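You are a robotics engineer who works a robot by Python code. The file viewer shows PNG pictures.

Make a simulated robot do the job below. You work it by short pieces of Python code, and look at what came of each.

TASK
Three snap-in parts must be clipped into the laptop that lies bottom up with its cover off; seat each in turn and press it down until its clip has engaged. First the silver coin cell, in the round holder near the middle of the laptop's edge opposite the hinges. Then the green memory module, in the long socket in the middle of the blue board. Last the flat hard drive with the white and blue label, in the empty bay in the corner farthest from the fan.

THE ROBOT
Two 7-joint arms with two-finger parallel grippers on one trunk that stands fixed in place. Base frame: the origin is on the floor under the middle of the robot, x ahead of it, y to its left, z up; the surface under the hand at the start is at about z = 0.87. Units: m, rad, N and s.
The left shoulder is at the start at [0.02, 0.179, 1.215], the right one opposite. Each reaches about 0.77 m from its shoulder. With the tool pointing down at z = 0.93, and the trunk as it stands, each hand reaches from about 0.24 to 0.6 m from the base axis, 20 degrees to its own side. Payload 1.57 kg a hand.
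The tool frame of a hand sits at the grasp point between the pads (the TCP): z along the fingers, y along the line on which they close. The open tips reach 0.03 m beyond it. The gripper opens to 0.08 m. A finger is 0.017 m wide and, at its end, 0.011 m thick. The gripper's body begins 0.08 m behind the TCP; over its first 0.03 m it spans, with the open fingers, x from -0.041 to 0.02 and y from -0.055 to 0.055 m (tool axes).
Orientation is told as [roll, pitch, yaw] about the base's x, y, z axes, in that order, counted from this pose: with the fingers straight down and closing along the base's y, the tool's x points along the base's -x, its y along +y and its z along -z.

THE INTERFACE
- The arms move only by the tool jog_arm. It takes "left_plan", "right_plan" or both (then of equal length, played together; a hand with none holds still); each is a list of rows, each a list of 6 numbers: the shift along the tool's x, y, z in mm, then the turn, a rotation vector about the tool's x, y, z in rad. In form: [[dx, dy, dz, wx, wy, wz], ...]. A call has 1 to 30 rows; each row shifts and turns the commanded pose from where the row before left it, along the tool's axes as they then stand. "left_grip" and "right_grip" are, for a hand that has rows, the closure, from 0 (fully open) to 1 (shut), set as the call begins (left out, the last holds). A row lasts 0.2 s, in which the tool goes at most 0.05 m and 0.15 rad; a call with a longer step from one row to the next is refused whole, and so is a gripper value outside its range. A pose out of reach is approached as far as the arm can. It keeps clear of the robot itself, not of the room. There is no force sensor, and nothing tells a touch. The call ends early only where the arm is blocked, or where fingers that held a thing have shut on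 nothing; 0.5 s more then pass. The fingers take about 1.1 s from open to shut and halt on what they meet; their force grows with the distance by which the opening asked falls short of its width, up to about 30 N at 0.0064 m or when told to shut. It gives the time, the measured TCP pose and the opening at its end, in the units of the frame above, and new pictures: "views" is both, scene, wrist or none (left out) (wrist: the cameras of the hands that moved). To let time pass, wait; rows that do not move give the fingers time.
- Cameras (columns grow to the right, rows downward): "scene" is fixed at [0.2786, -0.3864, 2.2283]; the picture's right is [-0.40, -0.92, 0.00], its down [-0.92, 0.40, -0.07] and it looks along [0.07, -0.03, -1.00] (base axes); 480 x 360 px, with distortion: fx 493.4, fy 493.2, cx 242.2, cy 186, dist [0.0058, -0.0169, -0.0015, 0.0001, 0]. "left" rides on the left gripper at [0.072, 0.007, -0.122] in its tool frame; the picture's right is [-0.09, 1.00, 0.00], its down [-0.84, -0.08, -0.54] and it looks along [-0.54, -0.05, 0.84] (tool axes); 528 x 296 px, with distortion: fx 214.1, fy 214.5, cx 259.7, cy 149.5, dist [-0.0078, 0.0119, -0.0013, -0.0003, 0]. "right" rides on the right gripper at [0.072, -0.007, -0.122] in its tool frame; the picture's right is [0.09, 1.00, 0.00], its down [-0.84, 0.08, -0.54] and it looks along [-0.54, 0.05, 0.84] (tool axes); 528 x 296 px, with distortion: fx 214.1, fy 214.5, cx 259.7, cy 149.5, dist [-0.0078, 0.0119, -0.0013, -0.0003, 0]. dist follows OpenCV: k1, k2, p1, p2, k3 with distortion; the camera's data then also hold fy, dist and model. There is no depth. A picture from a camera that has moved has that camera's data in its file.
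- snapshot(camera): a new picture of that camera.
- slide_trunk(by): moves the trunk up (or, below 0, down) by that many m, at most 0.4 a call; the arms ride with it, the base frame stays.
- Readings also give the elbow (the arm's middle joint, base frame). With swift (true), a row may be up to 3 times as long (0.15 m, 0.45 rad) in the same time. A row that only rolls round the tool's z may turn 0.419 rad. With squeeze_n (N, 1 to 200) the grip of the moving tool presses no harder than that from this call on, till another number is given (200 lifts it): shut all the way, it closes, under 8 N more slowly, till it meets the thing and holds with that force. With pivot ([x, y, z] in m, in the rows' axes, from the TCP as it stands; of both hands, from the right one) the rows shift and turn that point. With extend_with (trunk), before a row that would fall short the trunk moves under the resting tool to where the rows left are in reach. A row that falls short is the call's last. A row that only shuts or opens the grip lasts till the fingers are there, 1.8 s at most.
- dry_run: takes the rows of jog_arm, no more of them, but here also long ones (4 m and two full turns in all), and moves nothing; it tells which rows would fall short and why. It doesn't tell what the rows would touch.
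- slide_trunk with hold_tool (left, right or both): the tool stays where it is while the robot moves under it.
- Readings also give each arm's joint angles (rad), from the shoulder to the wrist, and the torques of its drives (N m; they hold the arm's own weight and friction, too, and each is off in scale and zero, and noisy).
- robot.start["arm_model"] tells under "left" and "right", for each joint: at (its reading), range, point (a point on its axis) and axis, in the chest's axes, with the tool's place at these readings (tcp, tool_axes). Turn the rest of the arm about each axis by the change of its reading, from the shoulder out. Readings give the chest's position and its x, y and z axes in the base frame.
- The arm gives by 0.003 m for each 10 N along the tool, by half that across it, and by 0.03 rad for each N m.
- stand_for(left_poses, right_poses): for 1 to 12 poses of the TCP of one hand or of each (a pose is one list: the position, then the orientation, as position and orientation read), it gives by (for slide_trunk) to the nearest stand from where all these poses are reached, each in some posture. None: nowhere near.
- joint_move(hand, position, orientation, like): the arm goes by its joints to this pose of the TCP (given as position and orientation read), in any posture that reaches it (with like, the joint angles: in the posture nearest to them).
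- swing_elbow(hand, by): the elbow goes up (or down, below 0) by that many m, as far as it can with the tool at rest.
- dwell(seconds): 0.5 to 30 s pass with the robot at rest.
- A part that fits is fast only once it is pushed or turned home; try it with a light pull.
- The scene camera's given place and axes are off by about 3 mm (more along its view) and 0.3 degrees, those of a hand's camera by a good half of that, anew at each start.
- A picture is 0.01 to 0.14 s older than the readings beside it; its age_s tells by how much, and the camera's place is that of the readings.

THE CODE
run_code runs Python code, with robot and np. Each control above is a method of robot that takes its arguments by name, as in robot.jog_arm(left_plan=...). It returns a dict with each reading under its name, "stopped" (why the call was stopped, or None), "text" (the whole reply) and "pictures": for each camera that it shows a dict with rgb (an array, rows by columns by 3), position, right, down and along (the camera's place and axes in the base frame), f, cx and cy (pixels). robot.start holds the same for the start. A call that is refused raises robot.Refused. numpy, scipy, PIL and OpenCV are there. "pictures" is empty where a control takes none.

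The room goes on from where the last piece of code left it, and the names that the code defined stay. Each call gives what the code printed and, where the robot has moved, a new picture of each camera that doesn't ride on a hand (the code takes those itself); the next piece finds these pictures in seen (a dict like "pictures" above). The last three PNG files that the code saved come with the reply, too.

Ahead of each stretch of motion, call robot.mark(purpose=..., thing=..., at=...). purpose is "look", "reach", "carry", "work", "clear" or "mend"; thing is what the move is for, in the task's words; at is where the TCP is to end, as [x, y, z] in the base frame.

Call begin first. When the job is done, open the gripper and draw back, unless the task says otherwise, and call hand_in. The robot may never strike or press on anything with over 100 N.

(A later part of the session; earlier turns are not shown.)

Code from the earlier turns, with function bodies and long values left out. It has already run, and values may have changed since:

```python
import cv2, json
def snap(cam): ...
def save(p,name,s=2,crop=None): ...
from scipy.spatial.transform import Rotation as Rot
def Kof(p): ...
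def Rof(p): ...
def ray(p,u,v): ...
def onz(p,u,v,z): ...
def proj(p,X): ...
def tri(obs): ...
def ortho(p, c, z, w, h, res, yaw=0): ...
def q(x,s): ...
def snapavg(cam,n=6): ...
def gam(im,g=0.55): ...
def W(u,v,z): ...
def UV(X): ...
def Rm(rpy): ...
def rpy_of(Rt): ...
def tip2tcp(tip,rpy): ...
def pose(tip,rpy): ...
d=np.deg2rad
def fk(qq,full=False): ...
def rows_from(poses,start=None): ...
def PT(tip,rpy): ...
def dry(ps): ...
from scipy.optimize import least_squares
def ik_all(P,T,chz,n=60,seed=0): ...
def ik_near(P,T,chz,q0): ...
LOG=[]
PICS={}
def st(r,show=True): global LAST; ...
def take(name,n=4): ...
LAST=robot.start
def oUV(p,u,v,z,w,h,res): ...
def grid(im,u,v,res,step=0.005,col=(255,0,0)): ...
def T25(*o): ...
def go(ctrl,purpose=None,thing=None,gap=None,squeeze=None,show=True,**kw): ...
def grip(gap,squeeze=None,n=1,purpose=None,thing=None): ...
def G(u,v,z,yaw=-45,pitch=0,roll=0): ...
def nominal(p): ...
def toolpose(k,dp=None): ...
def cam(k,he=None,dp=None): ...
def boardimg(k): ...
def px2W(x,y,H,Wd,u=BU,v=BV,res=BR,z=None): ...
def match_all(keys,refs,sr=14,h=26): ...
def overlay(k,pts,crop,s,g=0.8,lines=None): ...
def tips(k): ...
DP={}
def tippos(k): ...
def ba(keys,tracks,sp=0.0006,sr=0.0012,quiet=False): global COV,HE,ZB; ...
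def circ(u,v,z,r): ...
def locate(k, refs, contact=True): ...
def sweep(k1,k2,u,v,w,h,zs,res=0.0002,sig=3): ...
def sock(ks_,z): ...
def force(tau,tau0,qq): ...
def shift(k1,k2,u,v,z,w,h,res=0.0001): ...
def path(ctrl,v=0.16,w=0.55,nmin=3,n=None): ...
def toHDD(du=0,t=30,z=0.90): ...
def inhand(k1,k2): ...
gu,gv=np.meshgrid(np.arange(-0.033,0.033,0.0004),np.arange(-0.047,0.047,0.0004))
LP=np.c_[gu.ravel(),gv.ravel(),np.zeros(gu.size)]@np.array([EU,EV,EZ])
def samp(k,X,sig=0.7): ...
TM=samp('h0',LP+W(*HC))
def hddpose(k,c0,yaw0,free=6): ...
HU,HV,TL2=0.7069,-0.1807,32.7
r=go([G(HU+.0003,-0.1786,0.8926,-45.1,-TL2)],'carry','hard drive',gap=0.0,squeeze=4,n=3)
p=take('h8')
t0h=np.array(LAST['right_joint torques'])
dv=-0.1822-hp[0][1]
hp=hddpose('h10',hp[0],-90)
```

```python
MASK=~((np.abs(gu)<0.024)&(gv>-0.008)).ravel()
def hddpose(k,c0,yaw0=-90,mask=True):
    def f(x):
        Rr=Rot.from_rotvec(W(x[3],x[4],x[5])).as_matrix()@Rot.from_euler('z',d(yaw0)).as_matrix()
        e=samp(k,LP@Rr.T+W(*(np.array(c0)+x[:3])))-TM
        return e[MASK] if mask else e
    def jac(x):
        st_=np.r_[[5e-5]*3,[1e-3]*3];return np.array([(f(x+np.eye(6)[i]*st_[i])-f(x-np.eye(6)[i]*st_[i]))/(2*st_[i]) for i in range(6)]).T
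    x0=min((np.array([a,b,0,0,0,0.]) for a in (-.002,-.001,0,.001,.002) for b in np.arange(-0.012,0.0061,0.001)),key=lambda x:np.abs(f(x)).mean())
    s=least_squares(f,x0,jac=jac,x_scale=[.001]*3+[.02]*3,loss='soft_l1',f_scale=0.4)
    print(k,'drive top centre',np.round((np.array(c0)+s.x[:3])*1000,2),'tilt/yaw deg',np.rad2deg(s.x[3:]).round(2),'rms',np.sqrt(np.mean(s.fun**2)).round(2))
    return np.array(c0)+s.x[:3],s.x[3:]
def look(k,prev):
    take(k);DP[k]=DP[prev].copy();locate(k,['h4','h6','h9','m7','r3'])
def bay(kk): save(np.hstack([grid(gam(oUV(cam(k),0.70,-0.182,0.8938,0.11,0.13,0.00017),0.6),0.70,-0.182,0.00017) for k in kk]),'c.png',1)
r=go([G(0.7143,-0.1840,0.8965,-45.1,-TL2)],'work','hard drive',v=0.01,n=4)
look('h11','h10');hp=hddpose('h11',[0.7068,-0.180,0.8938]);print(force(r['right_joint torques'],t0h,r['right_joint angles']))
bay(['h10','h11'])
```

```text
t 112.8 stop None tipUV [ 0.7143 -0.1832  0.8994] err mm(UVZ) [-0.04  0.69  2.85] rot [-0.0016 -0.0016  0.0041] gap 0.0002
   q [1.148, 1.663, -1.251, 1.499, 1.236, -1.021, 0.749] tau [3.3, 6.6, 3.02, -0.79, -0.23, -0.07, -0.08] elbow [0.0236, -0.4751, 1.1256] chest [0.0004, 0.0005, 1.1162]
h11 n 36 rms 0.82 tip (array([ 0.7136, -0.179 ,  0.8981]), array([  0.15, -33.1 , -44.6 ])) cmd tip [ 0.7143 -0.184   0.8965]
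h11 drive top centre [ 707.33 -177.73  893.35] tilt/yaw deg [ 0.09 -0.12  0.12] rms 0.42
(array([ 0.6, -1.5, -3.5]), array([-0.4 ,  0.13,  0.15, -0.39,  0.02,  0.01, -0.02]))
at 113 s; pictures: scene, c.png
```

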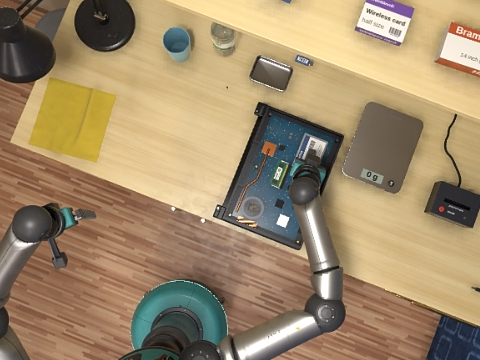

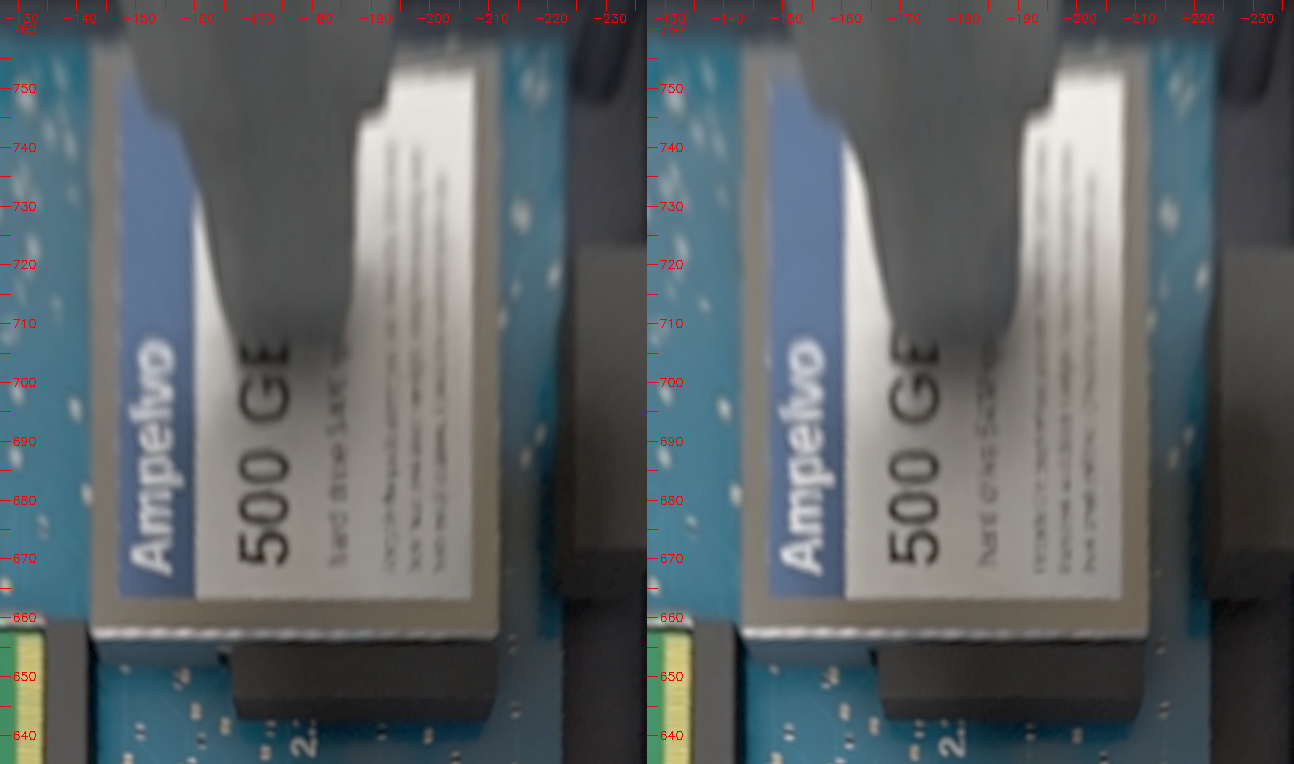

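```python
for k in ('h8','h9','h10','h11'): hddpose(k,[0.7068,-0.180,0.8938])
r=go([G(0.7143,-0.1833,0.8845,-45.1,-TL2)],'work','hard drive',v=0.02,n=6)
print(force(r['right_joint torques'],t0h,r['right_joint angles']))
assert not r['stopped']
st(robot.dwell(seconds=0.5),False)
look('h12','h11');hp=hddpose('h12',[0.7068,-0.180,0.8938])
r=go([G(0.7143,-0.1833,0.905,-45.1,-TL2)],'work','hard drive',v=0.04,n=4)
look('h13','h11');hp=hddpose('h13',[0.7068,-0.180,0.8938])
bay(['h9','h12','h13'])
```

```text
h8 drive top centre [ 706.71 -177.96  893.87] tilt/yaw deg [0.12 0.39 0.39] rms 0.35
h9 drive top centre [ 706.88 -177.33  893.54] tilt/yaw deg [0.16 0.12 0.13] rms 0.37
h10 drive top centre [ 706.94 -177.23  893.59] tilt/yaw deg [0.15 0.01 0.21] rms 0.39
h11 drive top centre [ 707.33 -177.73  893.35] tilt/yaw deg [ 0.09 -0.12  0.12] rms 0.42
t 114.1 stop None tipUV [ 0.7135 -0.1826  0.8977] err mm(UVZ) [-1.31  0.56 12.85] rot [-0.0117 -0.0199  0.002 ] gap 0.0002
   q [1.138, 1.67, -1.258, 1.508, 1.223, -0.991, 0.768] tau [-3.01, 2.28, -1.73, 0.02, 0.51, -0.76, 0.01] elbow [0.0207, -0.4714, 1.1238] chest [-0.0016, 0.0025, 1.1172]
(array([  5. ,  -0.5, -18.3]), array([-2.25, -0.77,  0.37,  0.3 , -0.02, -0.02,  0.07]))
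h12 n 34 rms 0.72 tip (array([ 0.7137, -0.18  ,  0.898 ]), array([  0.37, -34.18, -44.86])) cmd tip [ 0.7143 -0.1833  0.8845]
h12 drive top centre [ 707.44 -177.87  893.48] tilt/yaw deg [ 0.12 -0.18  0.12] rms 0.43
t 115.7 stop None tipUV [ 0.7132 -0.1841  0.9045] err mm(UVZ) [-1.17 -0.72 -0.55] rot [-0.0033  0.0015  0.002 ] gap 0.0002
   q [1.15, 1.665, -1.229, 1.501, 1.237, -1.047, 0.74] tau [5.61, 6.95, 4.42, 0.13, -0.25, 0.42, -0.02] elbow [0.0216, -0.4701, 1.1258] chest [0.0002, -0.0007, 1.1173]
h13 n 31 rms 0.61 tip (array([ 0.7135, -0.181 ,  0.9037]), array([ -0.21, -32.88, -44.54])) cmd tip [ 0.7143 -0.1833  0.905 ]
h13 drive top centre [ 707.2  -178.02  893.73] tilt/yaw deg [ 0.09 -0.05  0.11] rms 0.42
at 116 s; pictures: scene, c.png
```

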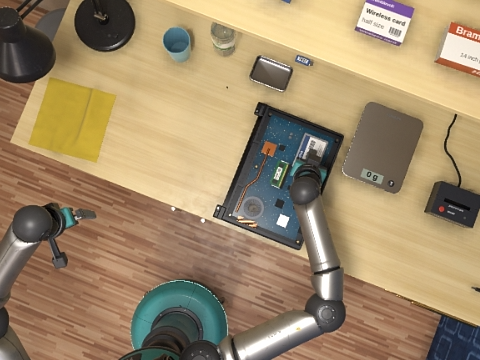

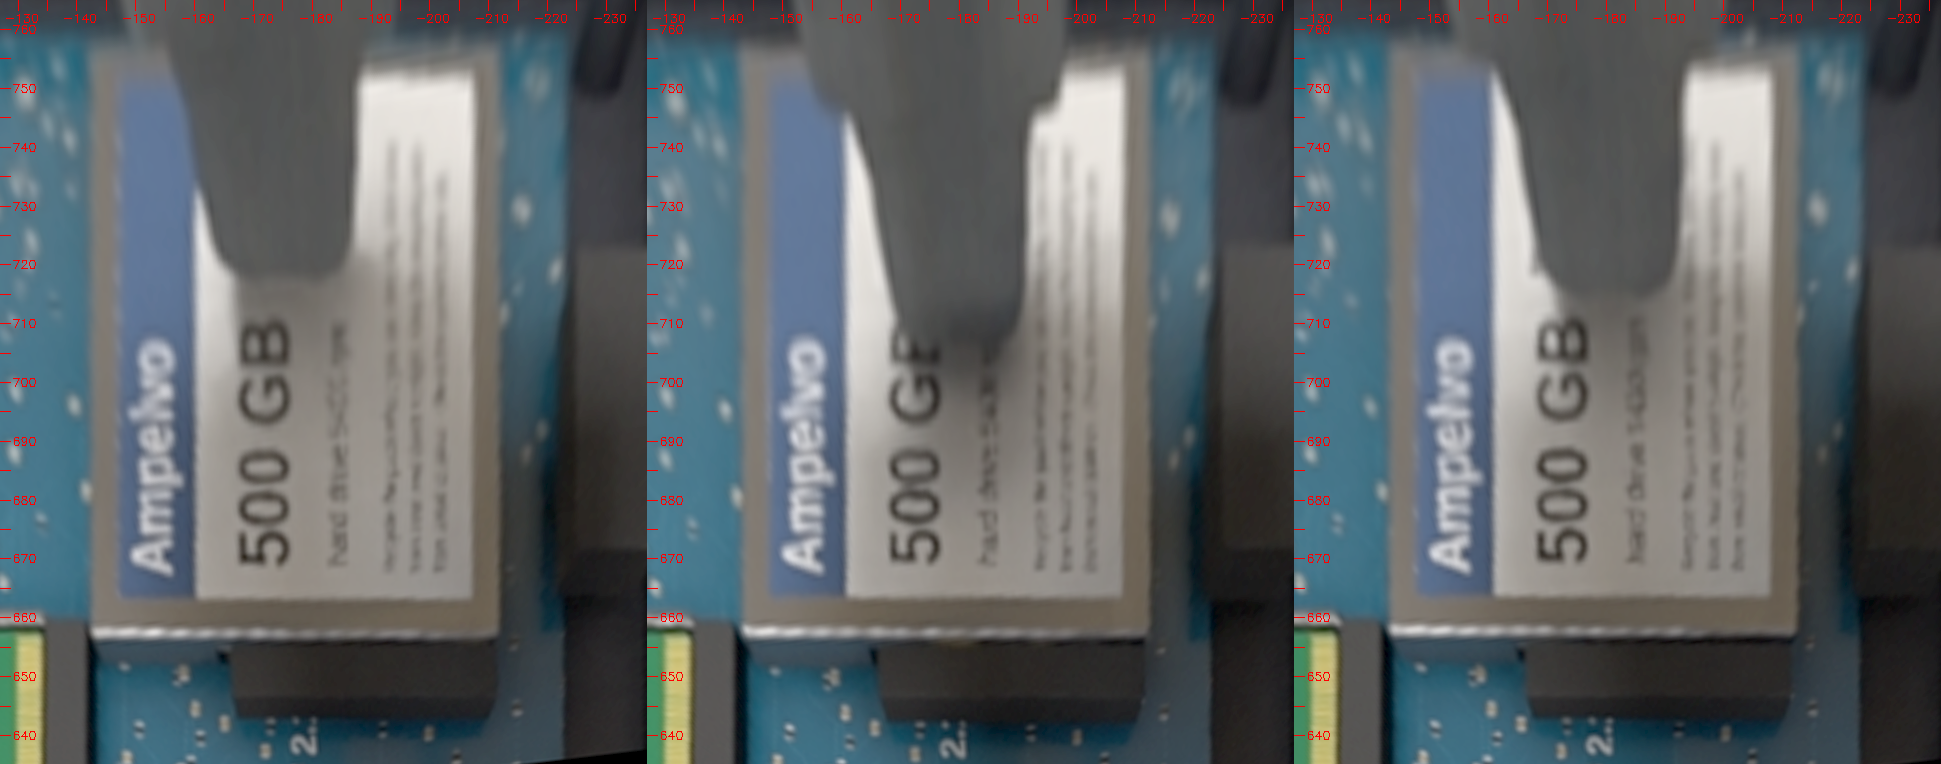

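```python
PU,PV,PY=0.7402,-0.1807,-45.55
go([G(PU,PV,0.905,PY,-TL2)],'work','hard drive',gap=0.0765,v=0.03,n=6)
assert LAST['right_finger_gap']>0.075
go([G(PU,PV,0.8940,PY,-TL2)],'work','hard drive',v=0.03,n=3)
take('h14');DP['h14']=DP['h13'].copy();locate('h14',['h4','h9','m7','m2','r3']);hddpose('h14',[0.7068,-0.180,0.8938],mask=False)
save(gam(PICS['h14']['rgb'],0.6),'r.png',3)
```

```text
t 117.2 stop None tipUV [ 0.7393 -0.1806  0.9045] err mm(UVZ) [-0.91  0.09 -0.55] rot [-0.0015 -0.0003  0.0045] gap 0.0763
   q [1.166, 1.569, -1.197, 1.342, 1.239, -1.07, 0.658] tau [6.38, 6.0, 4.74, 0.18, -0.19, 0.46, -0.05] elbow [0.0476, -0.4691, 1.1153] chest [0.0003, -0.0008, 1.1173]
t 118.0 stop None tipUV [ 0.7404 -0.1808  0.8947] err mm(UVZ) [ 0.15 -0.12  0.65] rot [-0.0027  0.0009  0.0034] gap 0.0763
   q [1.143, 1.566, -1.215, 1.34, 1.239, -1.031, 0.672] tau [5.6, 6.57, 4.2, 0.0, -0.18, 0.48, -0.08] elbow [0.0492, -0.4676, 1.1148] chest [0.0002, -0.0008, 1.1173]
h14 n 23 rms 0.74 tip (array([ 0.7393, -0.1782,  0.8936]), array([ -0.19, -32.83, -45.01])) cmd tip [ 0.7402 -0.1807  0.894 ]
h14 drive top centre [ 707.31 -177.99  893.61] tilt/yaw deg [-0.43 -0.1  -0.05] rms 0.45
at 118 s; pictures: scene, r.png
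```

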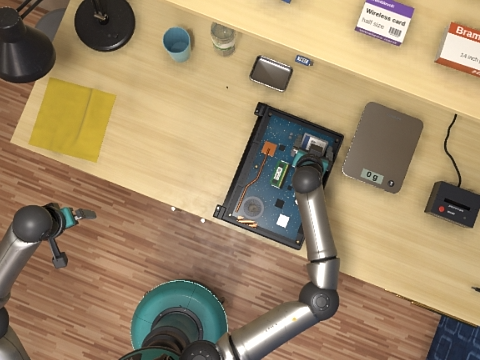

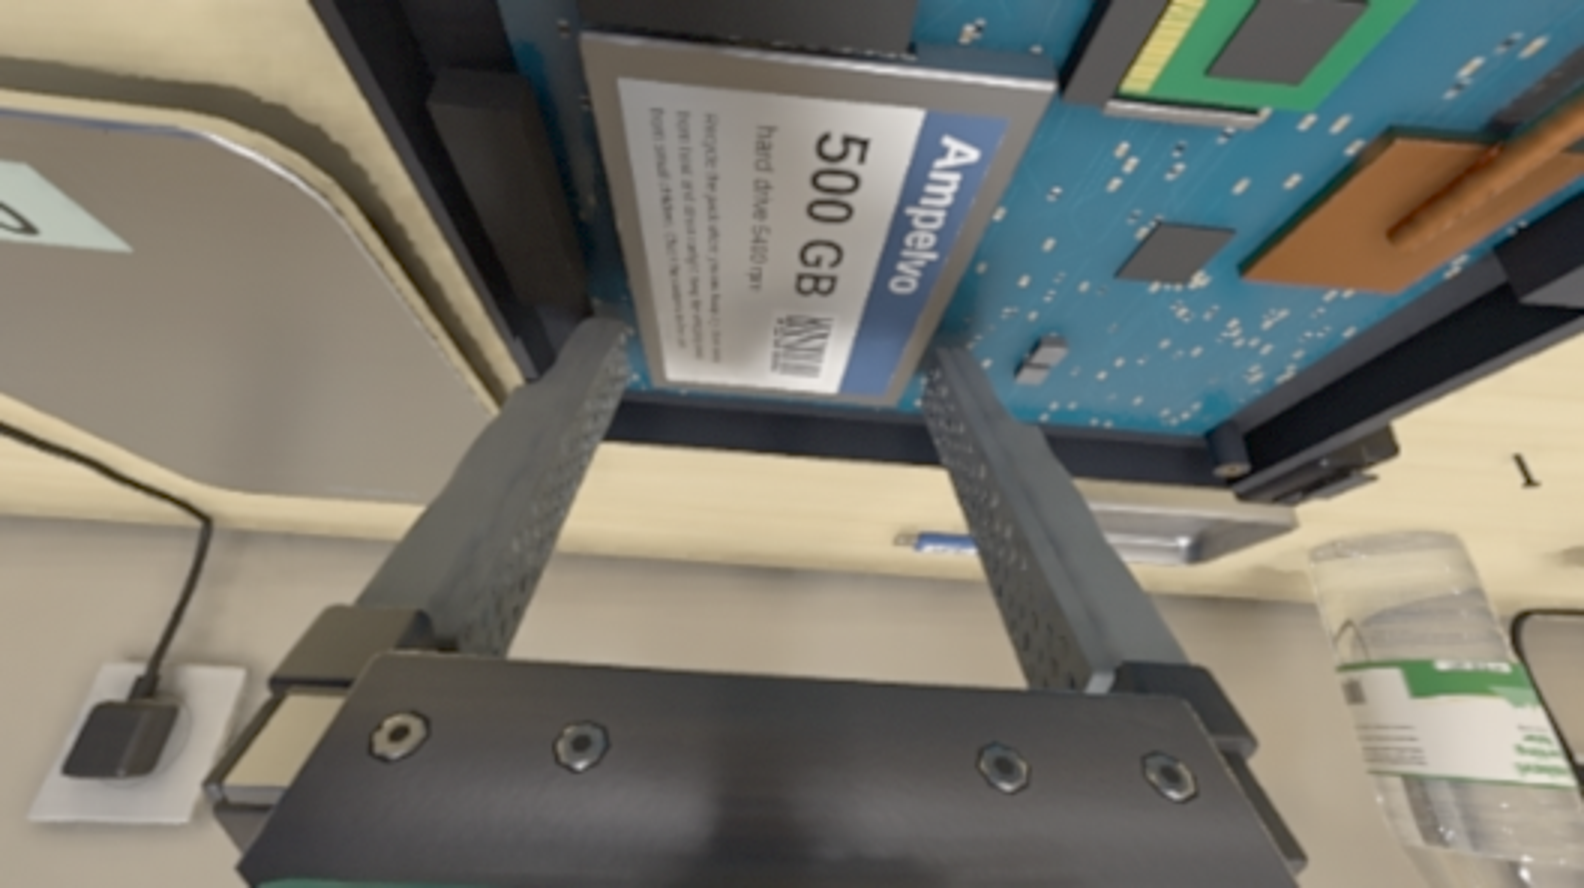

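```python
grip(0.065,squeeze=5,purpose='work',thing='hard drive')
t0p=np.array(LAST['right_joint torques'])
take('h15');DP['h15']=DP['h14'].copy();locate('h15',['h14','h9','m7','r3']);hddpose('h15',[0.7068,-0.180,0.8938],mask=False)
r=go([G(PU,PV,0.8961,PY,-TL2)],'work','hard drive',n=3)
print(force(r['right_joint torques'],t0p,r['right_joint angles']))
take('h16');DP['h16']=DP['h15'].copy();locate('h16',['h14','h9','m7','r3']);hddpose('h16',[0.7068,-0.180,0.8938],mask=False)
a,b=[PICS[k]['rgbf'].mean(2) for k in ('h15','h16')];b=b*a.mean()/b.mean()
save(np.clip(np.dstack([a,b,b]),0,255).astype(np.uint8),'r.png',4,(130,0,528,170))
for nm,(x0,y0,x1,y1) in {'board':(345,45,420,135),'drive':(225,45,290,120)}.items():
    print(nm,cv2.findTransformECC(a[y0:y1,x0:x1].astype(np.float32),b[y0:y1,x0:x1].astype(np.float32),np.eye(2,3,dtype=np.float32),cv2.MOTION_TRANSLATION,(3,200,1e-7))[1][:,2])
```

```text
t 119.4 stop None tipUV [ 0.7404 -0.1806  0.8948] err mm(UVZ) [0.15 0.02 0.75] rot [-0.0015 -0.0003  0.0045] gap 0.0697
   q [1.143, 1.566, -1.215, 1.34, 1.239, -1.031, 0.672] tau [6.05, 6.63, 4.33, 0.31, -0.15, 0.42, -0.02] elbow [0.0492, -0.4676, 1.1148] chest [0.0002, -0.0008, 1.1173]
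h15 n 28 rms 0.66 tip (array([ 0.7392, -0.1781,  0.8933]), array([ -0.14, -32.8 , -45.01])) cmd tip [ 0.7402 -0.1807  0.894 ]
h15 drive top centre [ 707.33 -178.19  893.56] tilt/yaw deg [-0.46 -0.08 -0.11] rms 0.43
t 120.1 stop None tipUV [ 0.74  -0.182  0.895] err mm(UVZ) [-0.27 -1.25 -1.15] rot [-0.0027  0.0009  0.0034] gap 0.0697
   q [1.145, 1.567, -1.211, 1.34, 1.239, -1.038, 0.67] tau [6.79, 7.19, 4.71, 0.07, -0.22, 0.49, -0.08] elbow [0.0487, -0.4699, 1.114] chest [0.0002, -0.0008, 1.1173]
(array([-0.3, -0.1,  1.3]), array([ 0.33,  0.22, -0.03, -0.21,  0.01,  0.01, -0.06]))
h16 n 26 rms 0.72 tip (array([ 0.7392, -0.1781,  0.8943]), array([ -0.18, -32.77, -45.  ])) cmd tip [ 0.7402 -0.1807  0.8961]
h16 drive top centre [ 707.31 -178.21  894.6 ] tilt/yaw deg [-0.51 -0.08 -0.12] rms 0.43
board [-0.3064 -1.2454]
drive [ 0.0204 -0.0133]
at 120 s; pictures: scene, r.png
```

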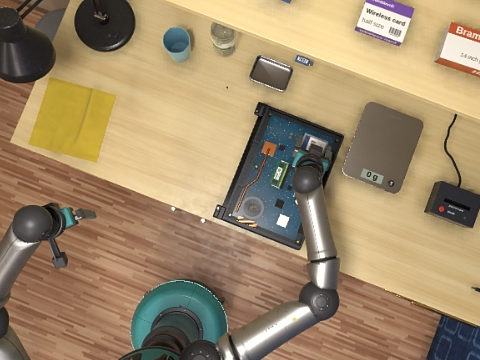

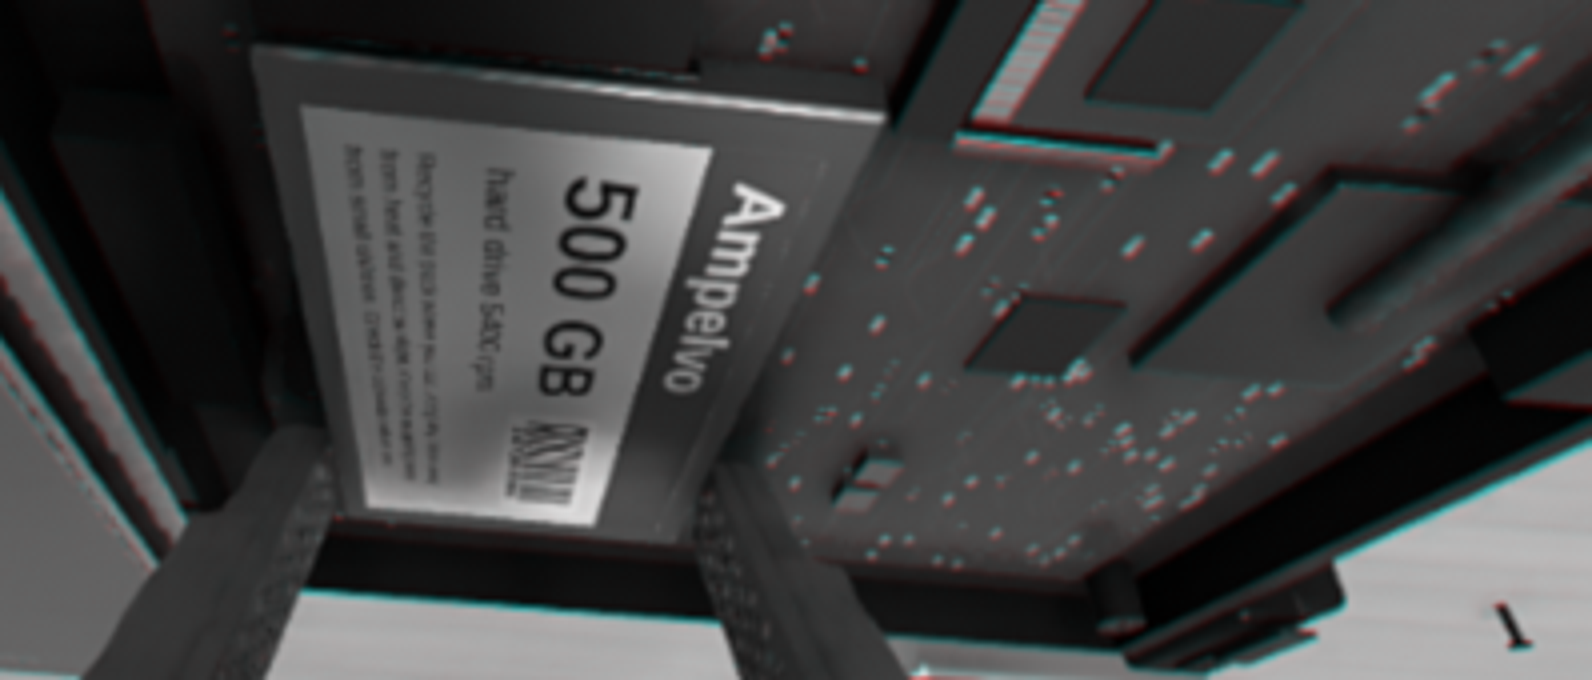

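```python
PV=-0.1846
grip(0.0,squeeze=200,purpose='mend',thing='hard drive')
go([G(PU,-0.1807,0.908,PY,-TL2),G(PU+.0002,PV,0.908,PY,-TL2),G(PU+.0002,PV,0.8932,PY,-TL2)],'mend','hard drive',v=0.025)
def look2(k,prev):
    take(k);DP[k]=DP[prev].copy();locate(k,['h14','h9','m7','r3']);return hddpose(k,[0.7068,-0.181,0.8938],mask=False)
hp=look2('h17','h15')
if hp[0][2]<0.8945:
    r=go([G(PU+.0002,PV,0.8795,PY,-TL2)],'work','hard drive',v=0.02,n=6)
    print(force(r['right_joint torques'],t0p,r['right_joint angles']))
    st(robot.dwell(seconds=0.5),False)
    hp=look2('h18','h17')
    save(gam(PICS['h18']['rgb'],0.6),'r.png',3)
```

```text
t 120.7 stop None tipUV [ 0.739  -0.1813  0.8958] err mm(UVZ) [-1.19 -0.62 -0.35] rot [-0.0027  0.0009  0.0034] gap 0.0693
   q [1.147, 1.567, -1.21, 1.34, 1.239, -1.04, 0.67] tau [6.66, 7.0, 4.5, -0.01, -0.23, 0.56, -0.03] elbow [0.0487, -0.4699, 1.114] chest [0.0002, -0.0009, 1.1173]
t 122.4 stop None tipUV [ 0.7405 -0.184   0.895 ] err mm(UVZ) [0.03 0.6  1.75] rot [-0.0029 -0.0017  0.0045] gap 0.0693
   q [1.136, 1.571, -1.208, 1.333, 1.246, -1.028, 0.661] tau [4.84, 6.52, 3.42, 0.65, 0.06, 0.33, -0.03] elbow [0.0493, -0.4708, 1.112] chest [0.0001, -0.0007, 1.1174]
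h17 n 29 rms 0.73 tip (array([ 0.7398, -0.1817,  0.8947]), array([ -0.18, -32.89, -45.01])) cmd tip [ 0.7404 -0.1846  0.8932]
h17 drive top centre [ 707.9  -181.81  895.01] tilt/yaw deg [-0.53 -0.22 -0.13] rms 0.44
at 122 s; pictures: scene
```

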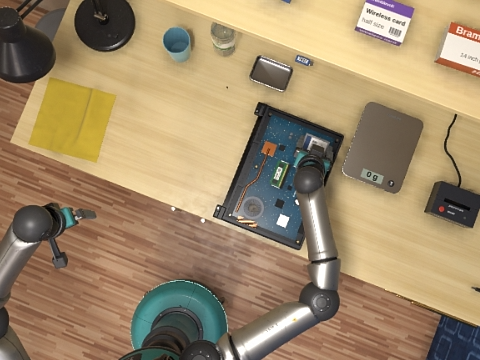

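```python
base_t=np.mean([l[7] for l in LOG if l[0] in (117.2,118.0,119.4,120.1,120.7)],0)
print(force(LAST['right_joint torques'],base_t,LAST['right_joint angles']))
take('h17b',10)
save(gam(PICS['h17b']['rgbf'],0.45),'r.png',8,(120,0,380,170))
save(np.hstack([grid(gam(oUV(cam(k),0.715,-0.195,0.8947,0.13,0.15,0.00016),0.45),0.715,-0.195,0.00016) for k in ('h15','h17')]),'c.png',1)
```

```text
(array([ 0.4,  0.6, -3. ]), array([-0.48,  0.79, -0.1 ,  0.33, -0.01,  0.01,  0.02]))
at 122 s; pictures: c.png
```

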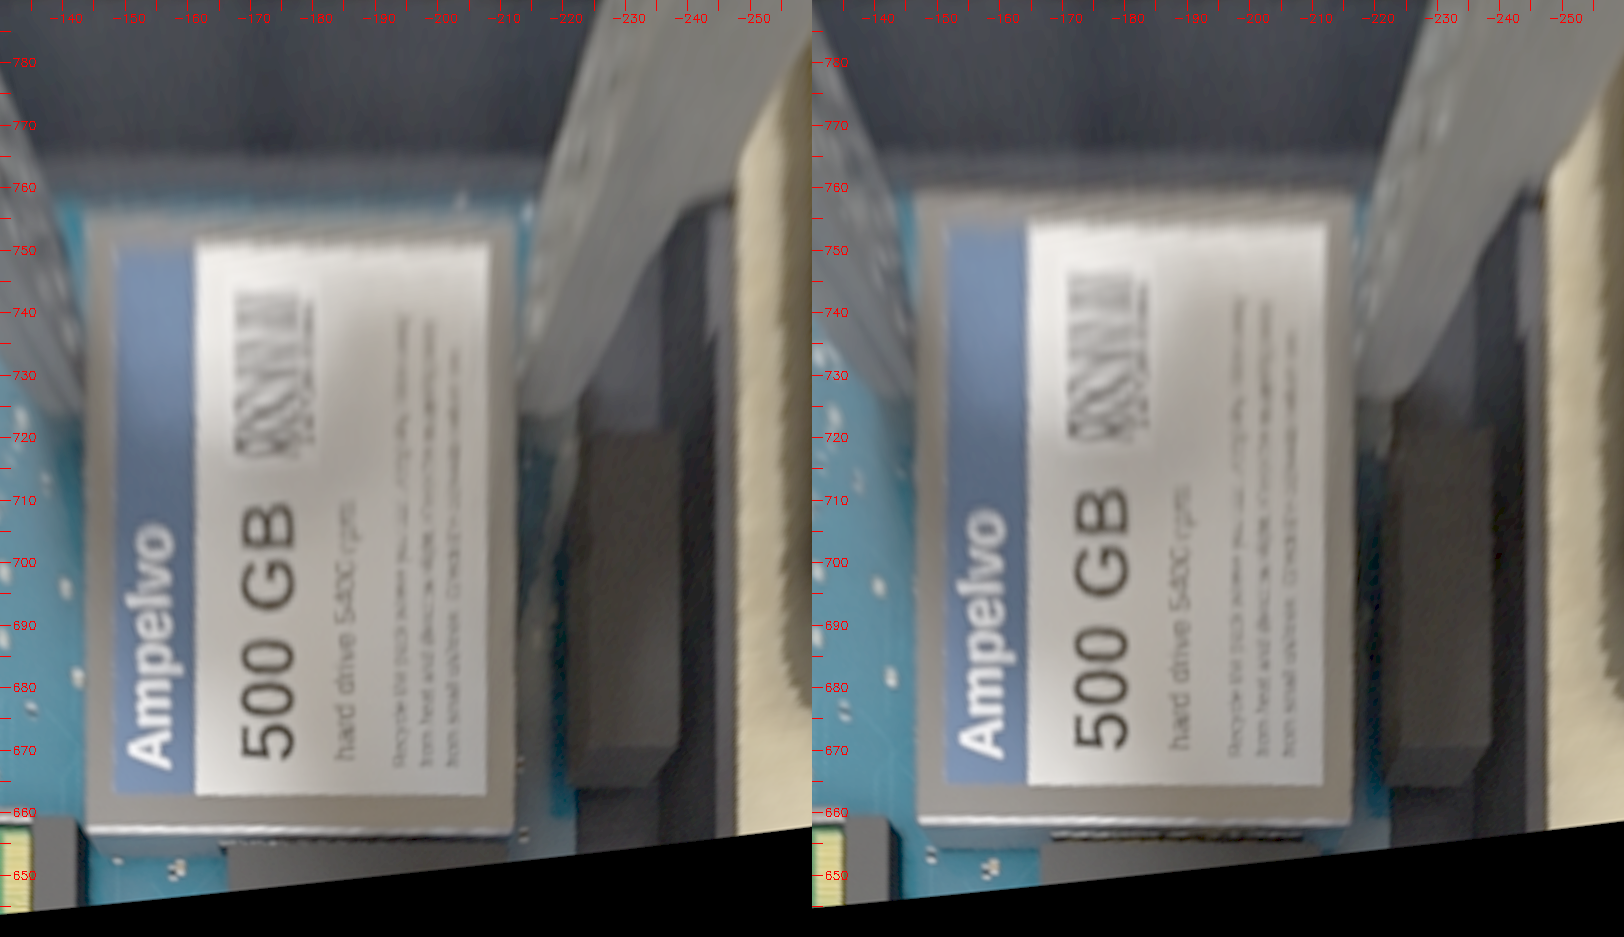

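```python
DP['h17b']=DP['h17'].copy();locate('h17b',['h14','h9','m7','r3']);hddpose('h17b',[0.7068,-0.181,0.8945],mask=False)
r=go([G(PU+.0002,PV,0.8890,PY,-TL2)],'work','hard drive',v=0.02,n=3)
print(force(r['right_joint torques'],base_t,r['right_joint angles']))
hp=look2('h18','h17')
save(np.hstack([grid(gam(oUV(cam(k),0.715,-0.195,0.8938,0.13,0.15,0.00016),0.45),0.715,-0.195,0.00016) for k in ('h17','h18')]),'c.png',1)
```

```text
h17b n 29 rms 0.73 tip (array([ 0.7398, -0.1817,  0.8947]), array([ -0.17, -32.89, -45.02])) cmd tip [ 0.7404 -0.1846  0.8932]
h17b drive top centre [ 707.9  -181.81  894.99] tilt/yaw deg [-0.53 -0.22 -0.14] rms 0.44
t 123.1 stop None tipUV [ 0.7417 -0.185   0.8946] err mm(UVZ) [ 1.16 -0.39  5.45] rot [-0.0069 -0.0033  0.0044] gap 0.0693
   q [1.131, 1.573, -1.21, 1.337, 1.244, -1.018, 0.667] tau [2.23, 4.19, 1.82, 0.83, 0.41, -0.01, 0.07] elbow [0.0493, -0.4708, 1.112] chest [-0.0003, 0.0016, 1.1174]
(array([ 1.5,  1.1, -8.6]), array([-1.26, -0.07,  0.14,  0.35, -0.02, -0.01,  0.12]))
h18 n 30 rms 0.72 tip (array([ 0.7398, -0.1822,  0.8936]), array([ -0.17, -33.03, -45.01])) cmd tip [ 0.7404 -0.1846  0.889 ]
h18 drive top centre [ 707.9  -182.33  893.89] tilt/yaw deg [-0.53 -0.09 -0.13] rms 0.44
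at 123 s; pictures: scene, c.png
```

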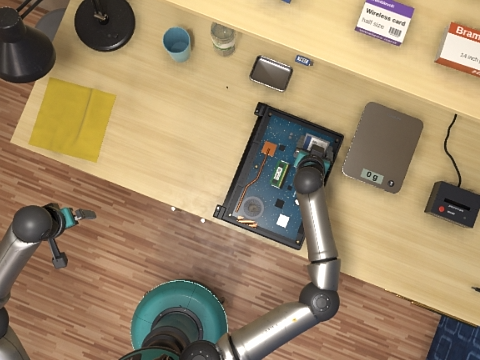

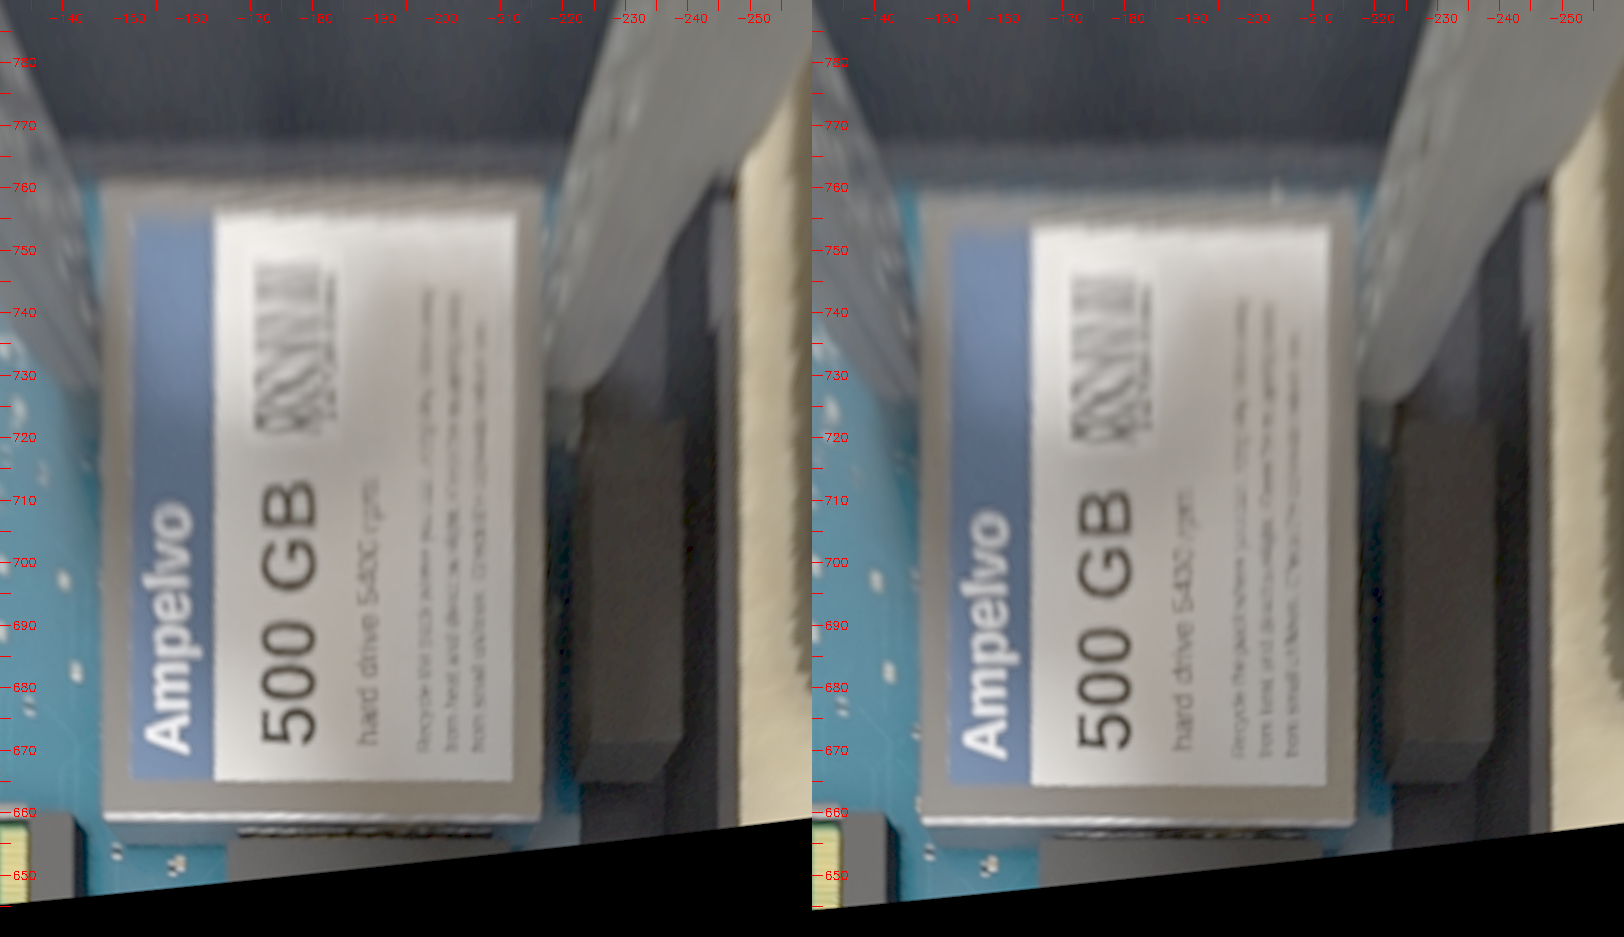

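```python
r=go([G(PU+.0002,PV,0.8785,PY,-TL2)],'work','hard drive',v=0.02,n=5)
print(force(r['right_joint torques'],base_t,r['right_joint angles']))
assert not r['stopped']
st(robot.dwell(seconds=0.5),False)
hp=look2('h19','h18')
r=go([G(PU+.0002,PV,0.8932,PY,-TL2)],'work','hard drive',v=0.03,n=4)
print(force(r['right_joint torques'],base_t,r['right_joint angles']))
hp=look2('h20','h17')
def flow(k1,k2):
    a,b=[PICS[k]['rgbf'].mean(2) for k in (k1,k2)];b=b*a.mean()/b.mean()
    save(np.clip(np.dstack([a,b,b]),0,255).astype(np.uint8),'r.png',4,(130,0,528,170))
    for nm,(x0,y0,x1,y1) in {'board':(350,45,425,135),'drive':(225,45,290,120)}.items():
        print(nm,cv2.findTransformECC(a[y0:y1,x0:x1].astype(np.float32),b[y0:y1,x0:x1].astype(np.float32),np.eye(2,3,dtype=np.float32),cv2.MOTION_TRANSLATION,(3,200,1e-7))[1][:,2])
r=go([G(PU+.0002,PV,0.8961,PY,-TL2)],'work','hard drive',n=3)
print(force(r['right_joint torques'],base_t,r['right_joint angles']))
hp=look2('h21','h20');flow('h20','h21')
```

```text
t 124.3 stop None tipUV [ 0.7408 -0.1845  0.8931] err mm(UVZ) [-0.26  0.03 14.15] rot [-0.017  -0.0202  0.0027] gap 0.0692
   q [1.117, 1.58, -1.216, 1.346, 1.237, -0.986, 0.684] tau [-2.67, 1.6, -2.09, 0.88, 0.86, -0.97, 0.02] elbow [0.0447, -0.4714, 1.1178] chest [-0.0022, 0.0009, 1.1172]
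(array([  3.7,   0.5, -20. ]), array([-2.17, -0.61,  0.28,  0.67, -0.04, -0.02,  0.07]))
h19 n 29 rms 0.75 tip (array([ 0.7399, -0.1822,  0.8925]), array([  0.17, -34.2 , -45.23])) cmd tip [ 0.7404 -0.1846  0.8785]
h19 drive top centre [ 707.89 -182.3   893.88] tilt/yaw deg [-0.27  0.02 -0.1 ] rms 0.42
t 125.7 stop None tipUV [ 0.7407 -0.1845  0.8927] err mm(UVZ) [ 0.24  0.1  -0.55] rot [-0.0018 -0.0029  0.0005] gap 0.0691
   q [1.124, 1.574, -1.206, 1.337, 1.248, -1.016, 0.667] tau [6.32, 5.67, 4.05, 0.87, -0.01, 0.15, -0.14] elbow [0.0451, -0.4722, 1.1116] chest [0.0003, -0.0004, 1.1164]
(array([-1.8,  0.1, -0.2]), array([ 0.39, -0.91, -0.08,  0.5 , -0.03, -0.03, -0.09]))
h20 n 33 rms 0.87 tip (array([ 0.74  , -0.1822,  0.8922]), array([  0.12, -33.11, -45.18])) cmd tip [ 0.7404 -0.1846  0.8932]
h20 drive top centre [ 707.95 -182.3   893.81] tilt/yaw deg [-0.38 -0.02 -0.1 ] rms 0.44
t 126.4 stop None tipUV [ 0.7408 -0.1845  0.8927] err mm(UVZ) [ 0.38  0.1  -3.35] rot [-0.0001  0.0011  0.0025] gap 0.0691
   q [1.126, 1.571, -1.203, 1.332, 1.251, -1.025, 0.66] tau [8.9, 7.51, 6.18, -0.19, -0.49, 0.93, -0.21] elbow [0.0472, -0.4712, 1.112] chest [0.0006, -0.0008, 1.1164]
(array([-0.2, -0. ,  4.8]), array([ 0.86, -0.17, -0.06, -0.25,  0.01, -0.  , -0.16]))
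h21 n 31 rms 0.88 tip (array([ 0.7399, -0.1822,  0.8922]), array([  0.06, -32.73, -45.14])) cmd tip [ 0.7404 -0.1846  0.8961]
h21 drive top centre [ 707.9  -182.34  893.88] tilt/yaw deg [-0.47 -0.06 -0.11] rms 0.45
board [-0.1374 -0.2505]
drive [ 0.0323 -0.4399]
at 126 s; pictures: scene, r.png
```

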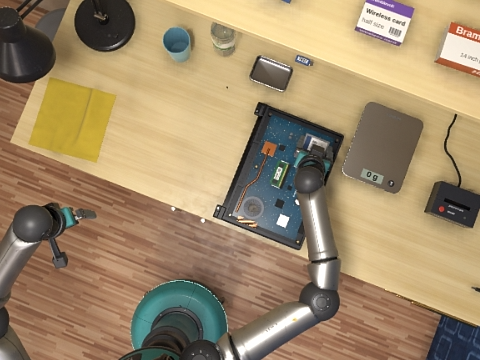

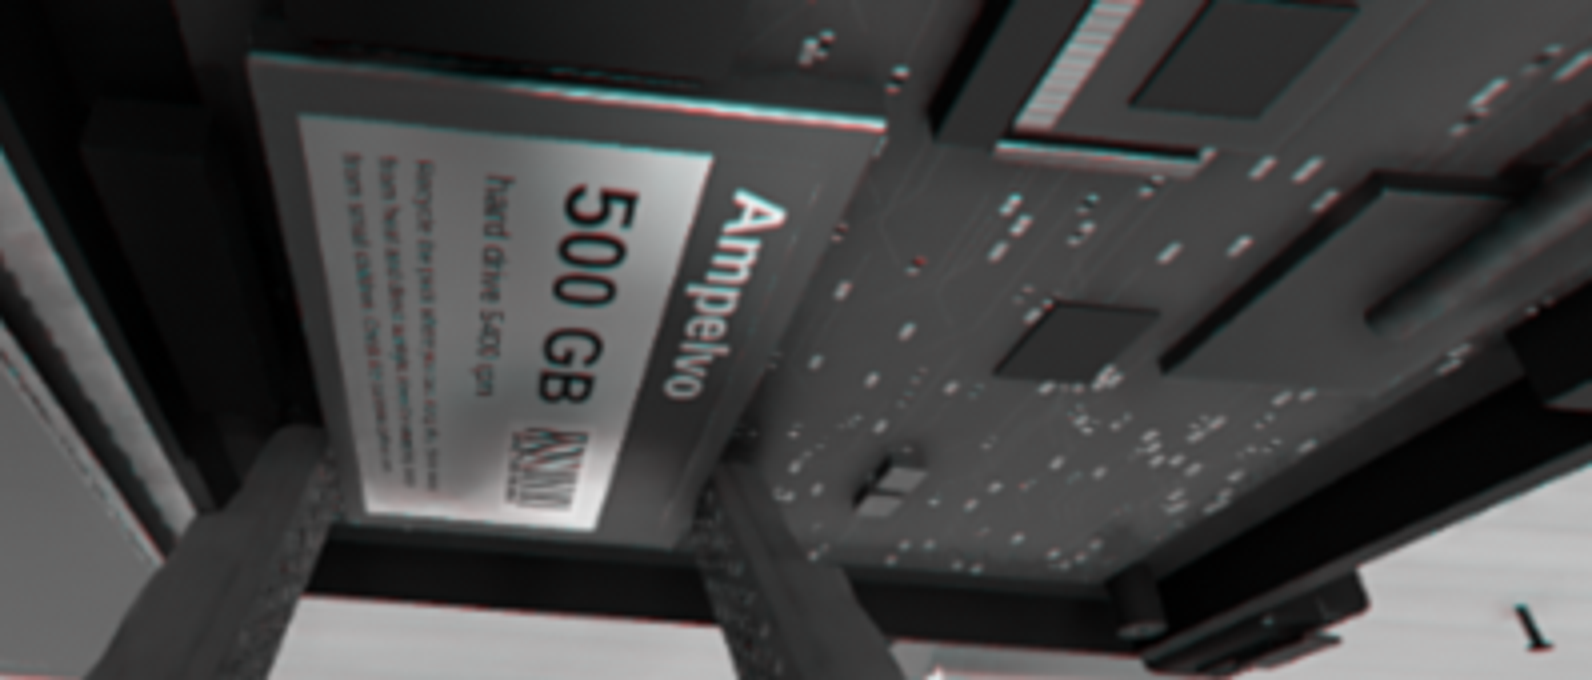

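```python
def cv_(k,z):
    im=grid(gam(oUV(cam(k),0.5752,-0.1961,z,0.036,0.036,0.00008),0.55),0.5752,-0.1961,0.00008)
    cv2.circle(im,(225,225),125,(255,0,0),1);return im
save(np.vstack([np.hstack([cv_(k,0.8915) for k in ('r8','r11','r14','r15')]),np.hstack([cv_(k,0.8915) for k in ('r13','m2','m7','m12')])]),'a.png',1)
save(np.hstack([grid(gam(oUV(cam(k),0.645,-0.12,0.8922,0.05,0.05,0.0001),0.6),0.645,-0.12,0.0001) for k in ('m4','m21','h4','h9')]),'c.png',1)
```

```text
at 126 s; pictures: a.png, c.png
```

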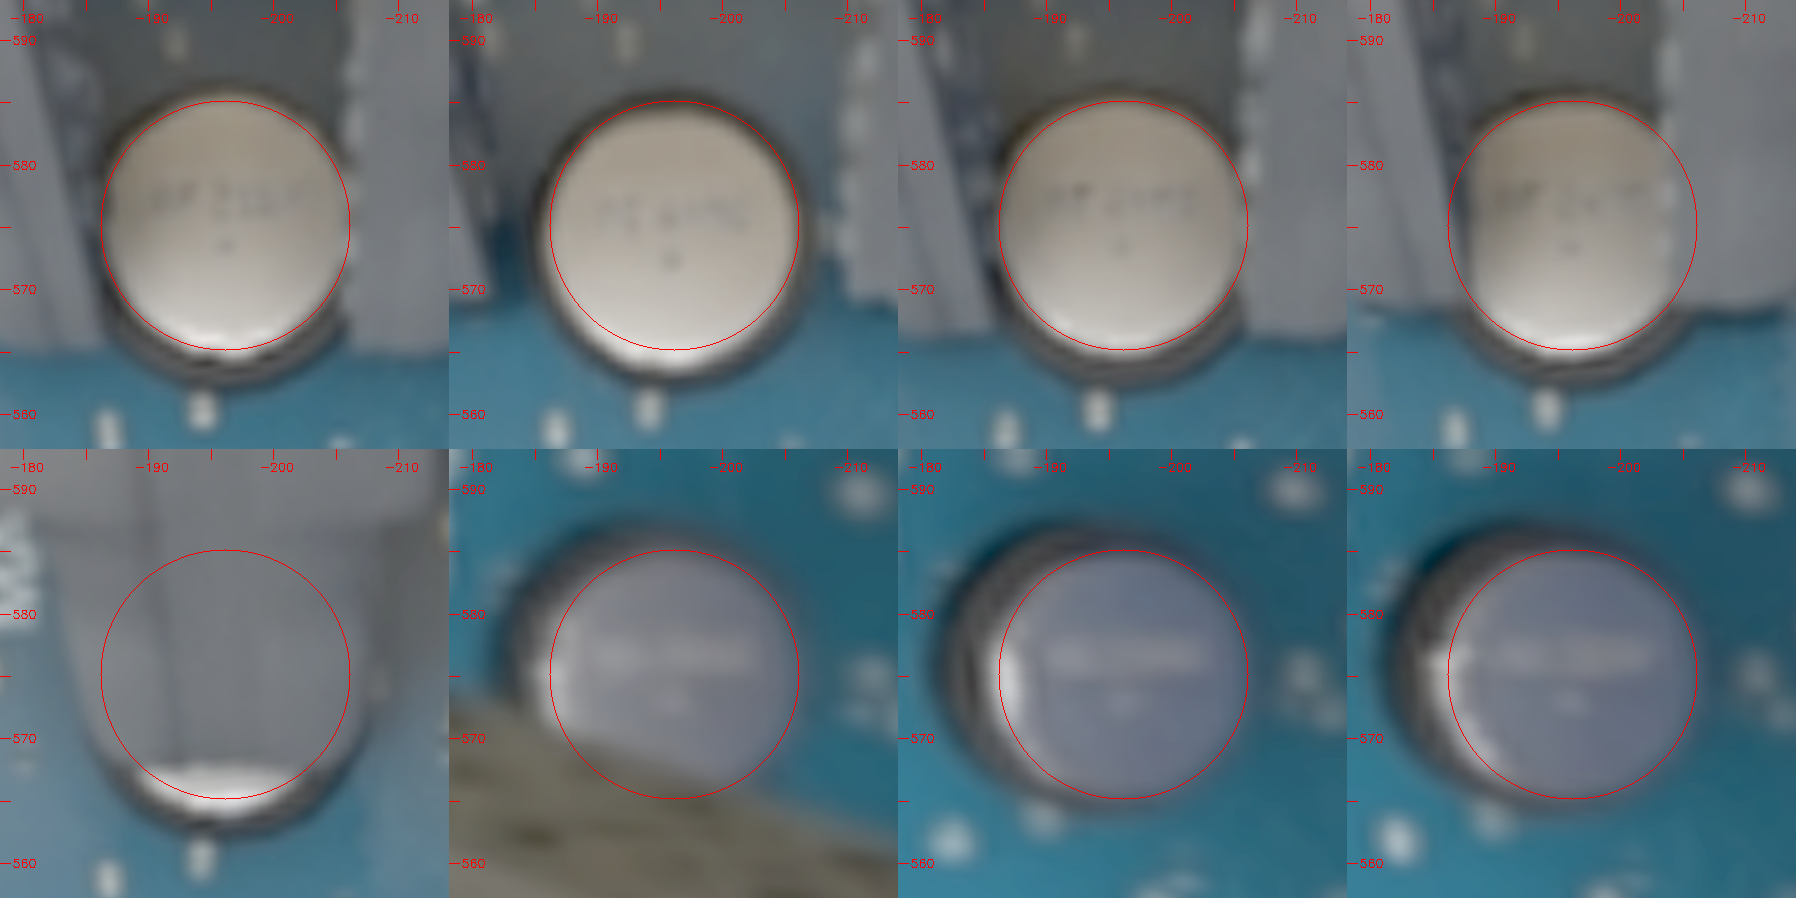

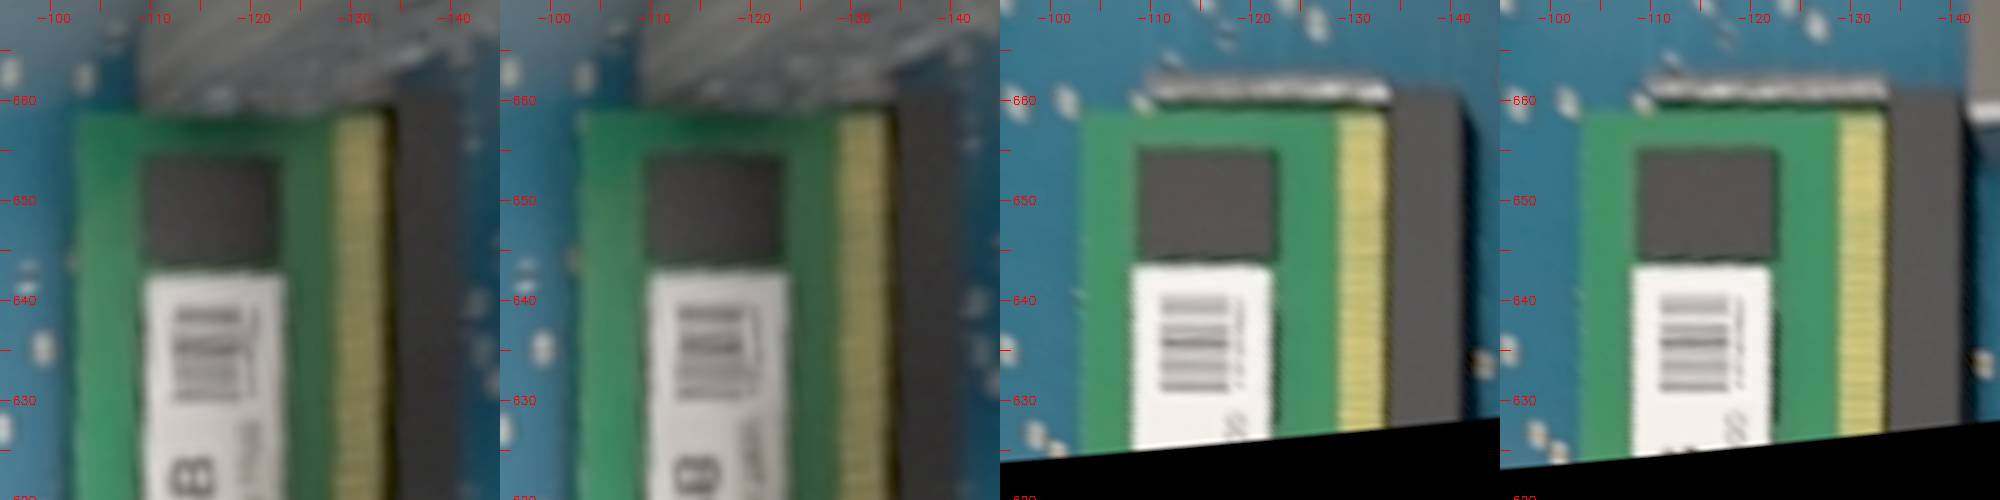

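```python
r=grip(0.0735,squeeze=200,n=2,purpose='clear',thing='hard drive')
print(force(r['right_joint torques'],base_t,r['right_joint angles']))
take('h22');DP['h22']=DP['h14'].copy();locate('h22',['h14','h9','m7','r3']);hp=hddpose('h22',[0.7068,-0.181,0.8938],mask=False)
save(np.hstack([grid(gam(oUV(cam(k),0.715,-0.195,0.8938,0.13,0.15,0.00016),0.45),0.715,-0.195,0.00016) for k in ('h21','h22')]),'c.png',1)
```

```text
t 127.2 stop None tipUV [ 0.7391 -0.1841  0.897 ] err mm(UVZ) [-1.32  0.38  0.85] rot [ 0.001  -0.0014  0.0021] gap 0.073
   q [1.133, 1.571, -1.196, 1.332, 1.251, -1.035, 0.656] tau [5.57, 6.23, 4.26, 0.07, -0.2, 0.42, -0.02] elbow [0.0479, -0.4698, 1.1153] chest [0.0004, -0.0002, 1.1166]
(array([ 0.4, -0.1, -1. ]), array([-0.39, -0.33,  0.1 ,  0.06, -0.01, -0.01,  0.03]))
h22 n 31 rms 0.7 tip (array([ 0.7399, -0.1813,  0.8962]), array([  0.11, -32.73, -45.19])) cmd tip [ 0.7404 -0.1846  0.8961]
h22 drive top centre [ 707.78 -182.36  893.96] tilt/yaw deg [-0.47 -0.06 -0.1 ] rms 0.44
at 127 s; pictures: scene, c.png
```

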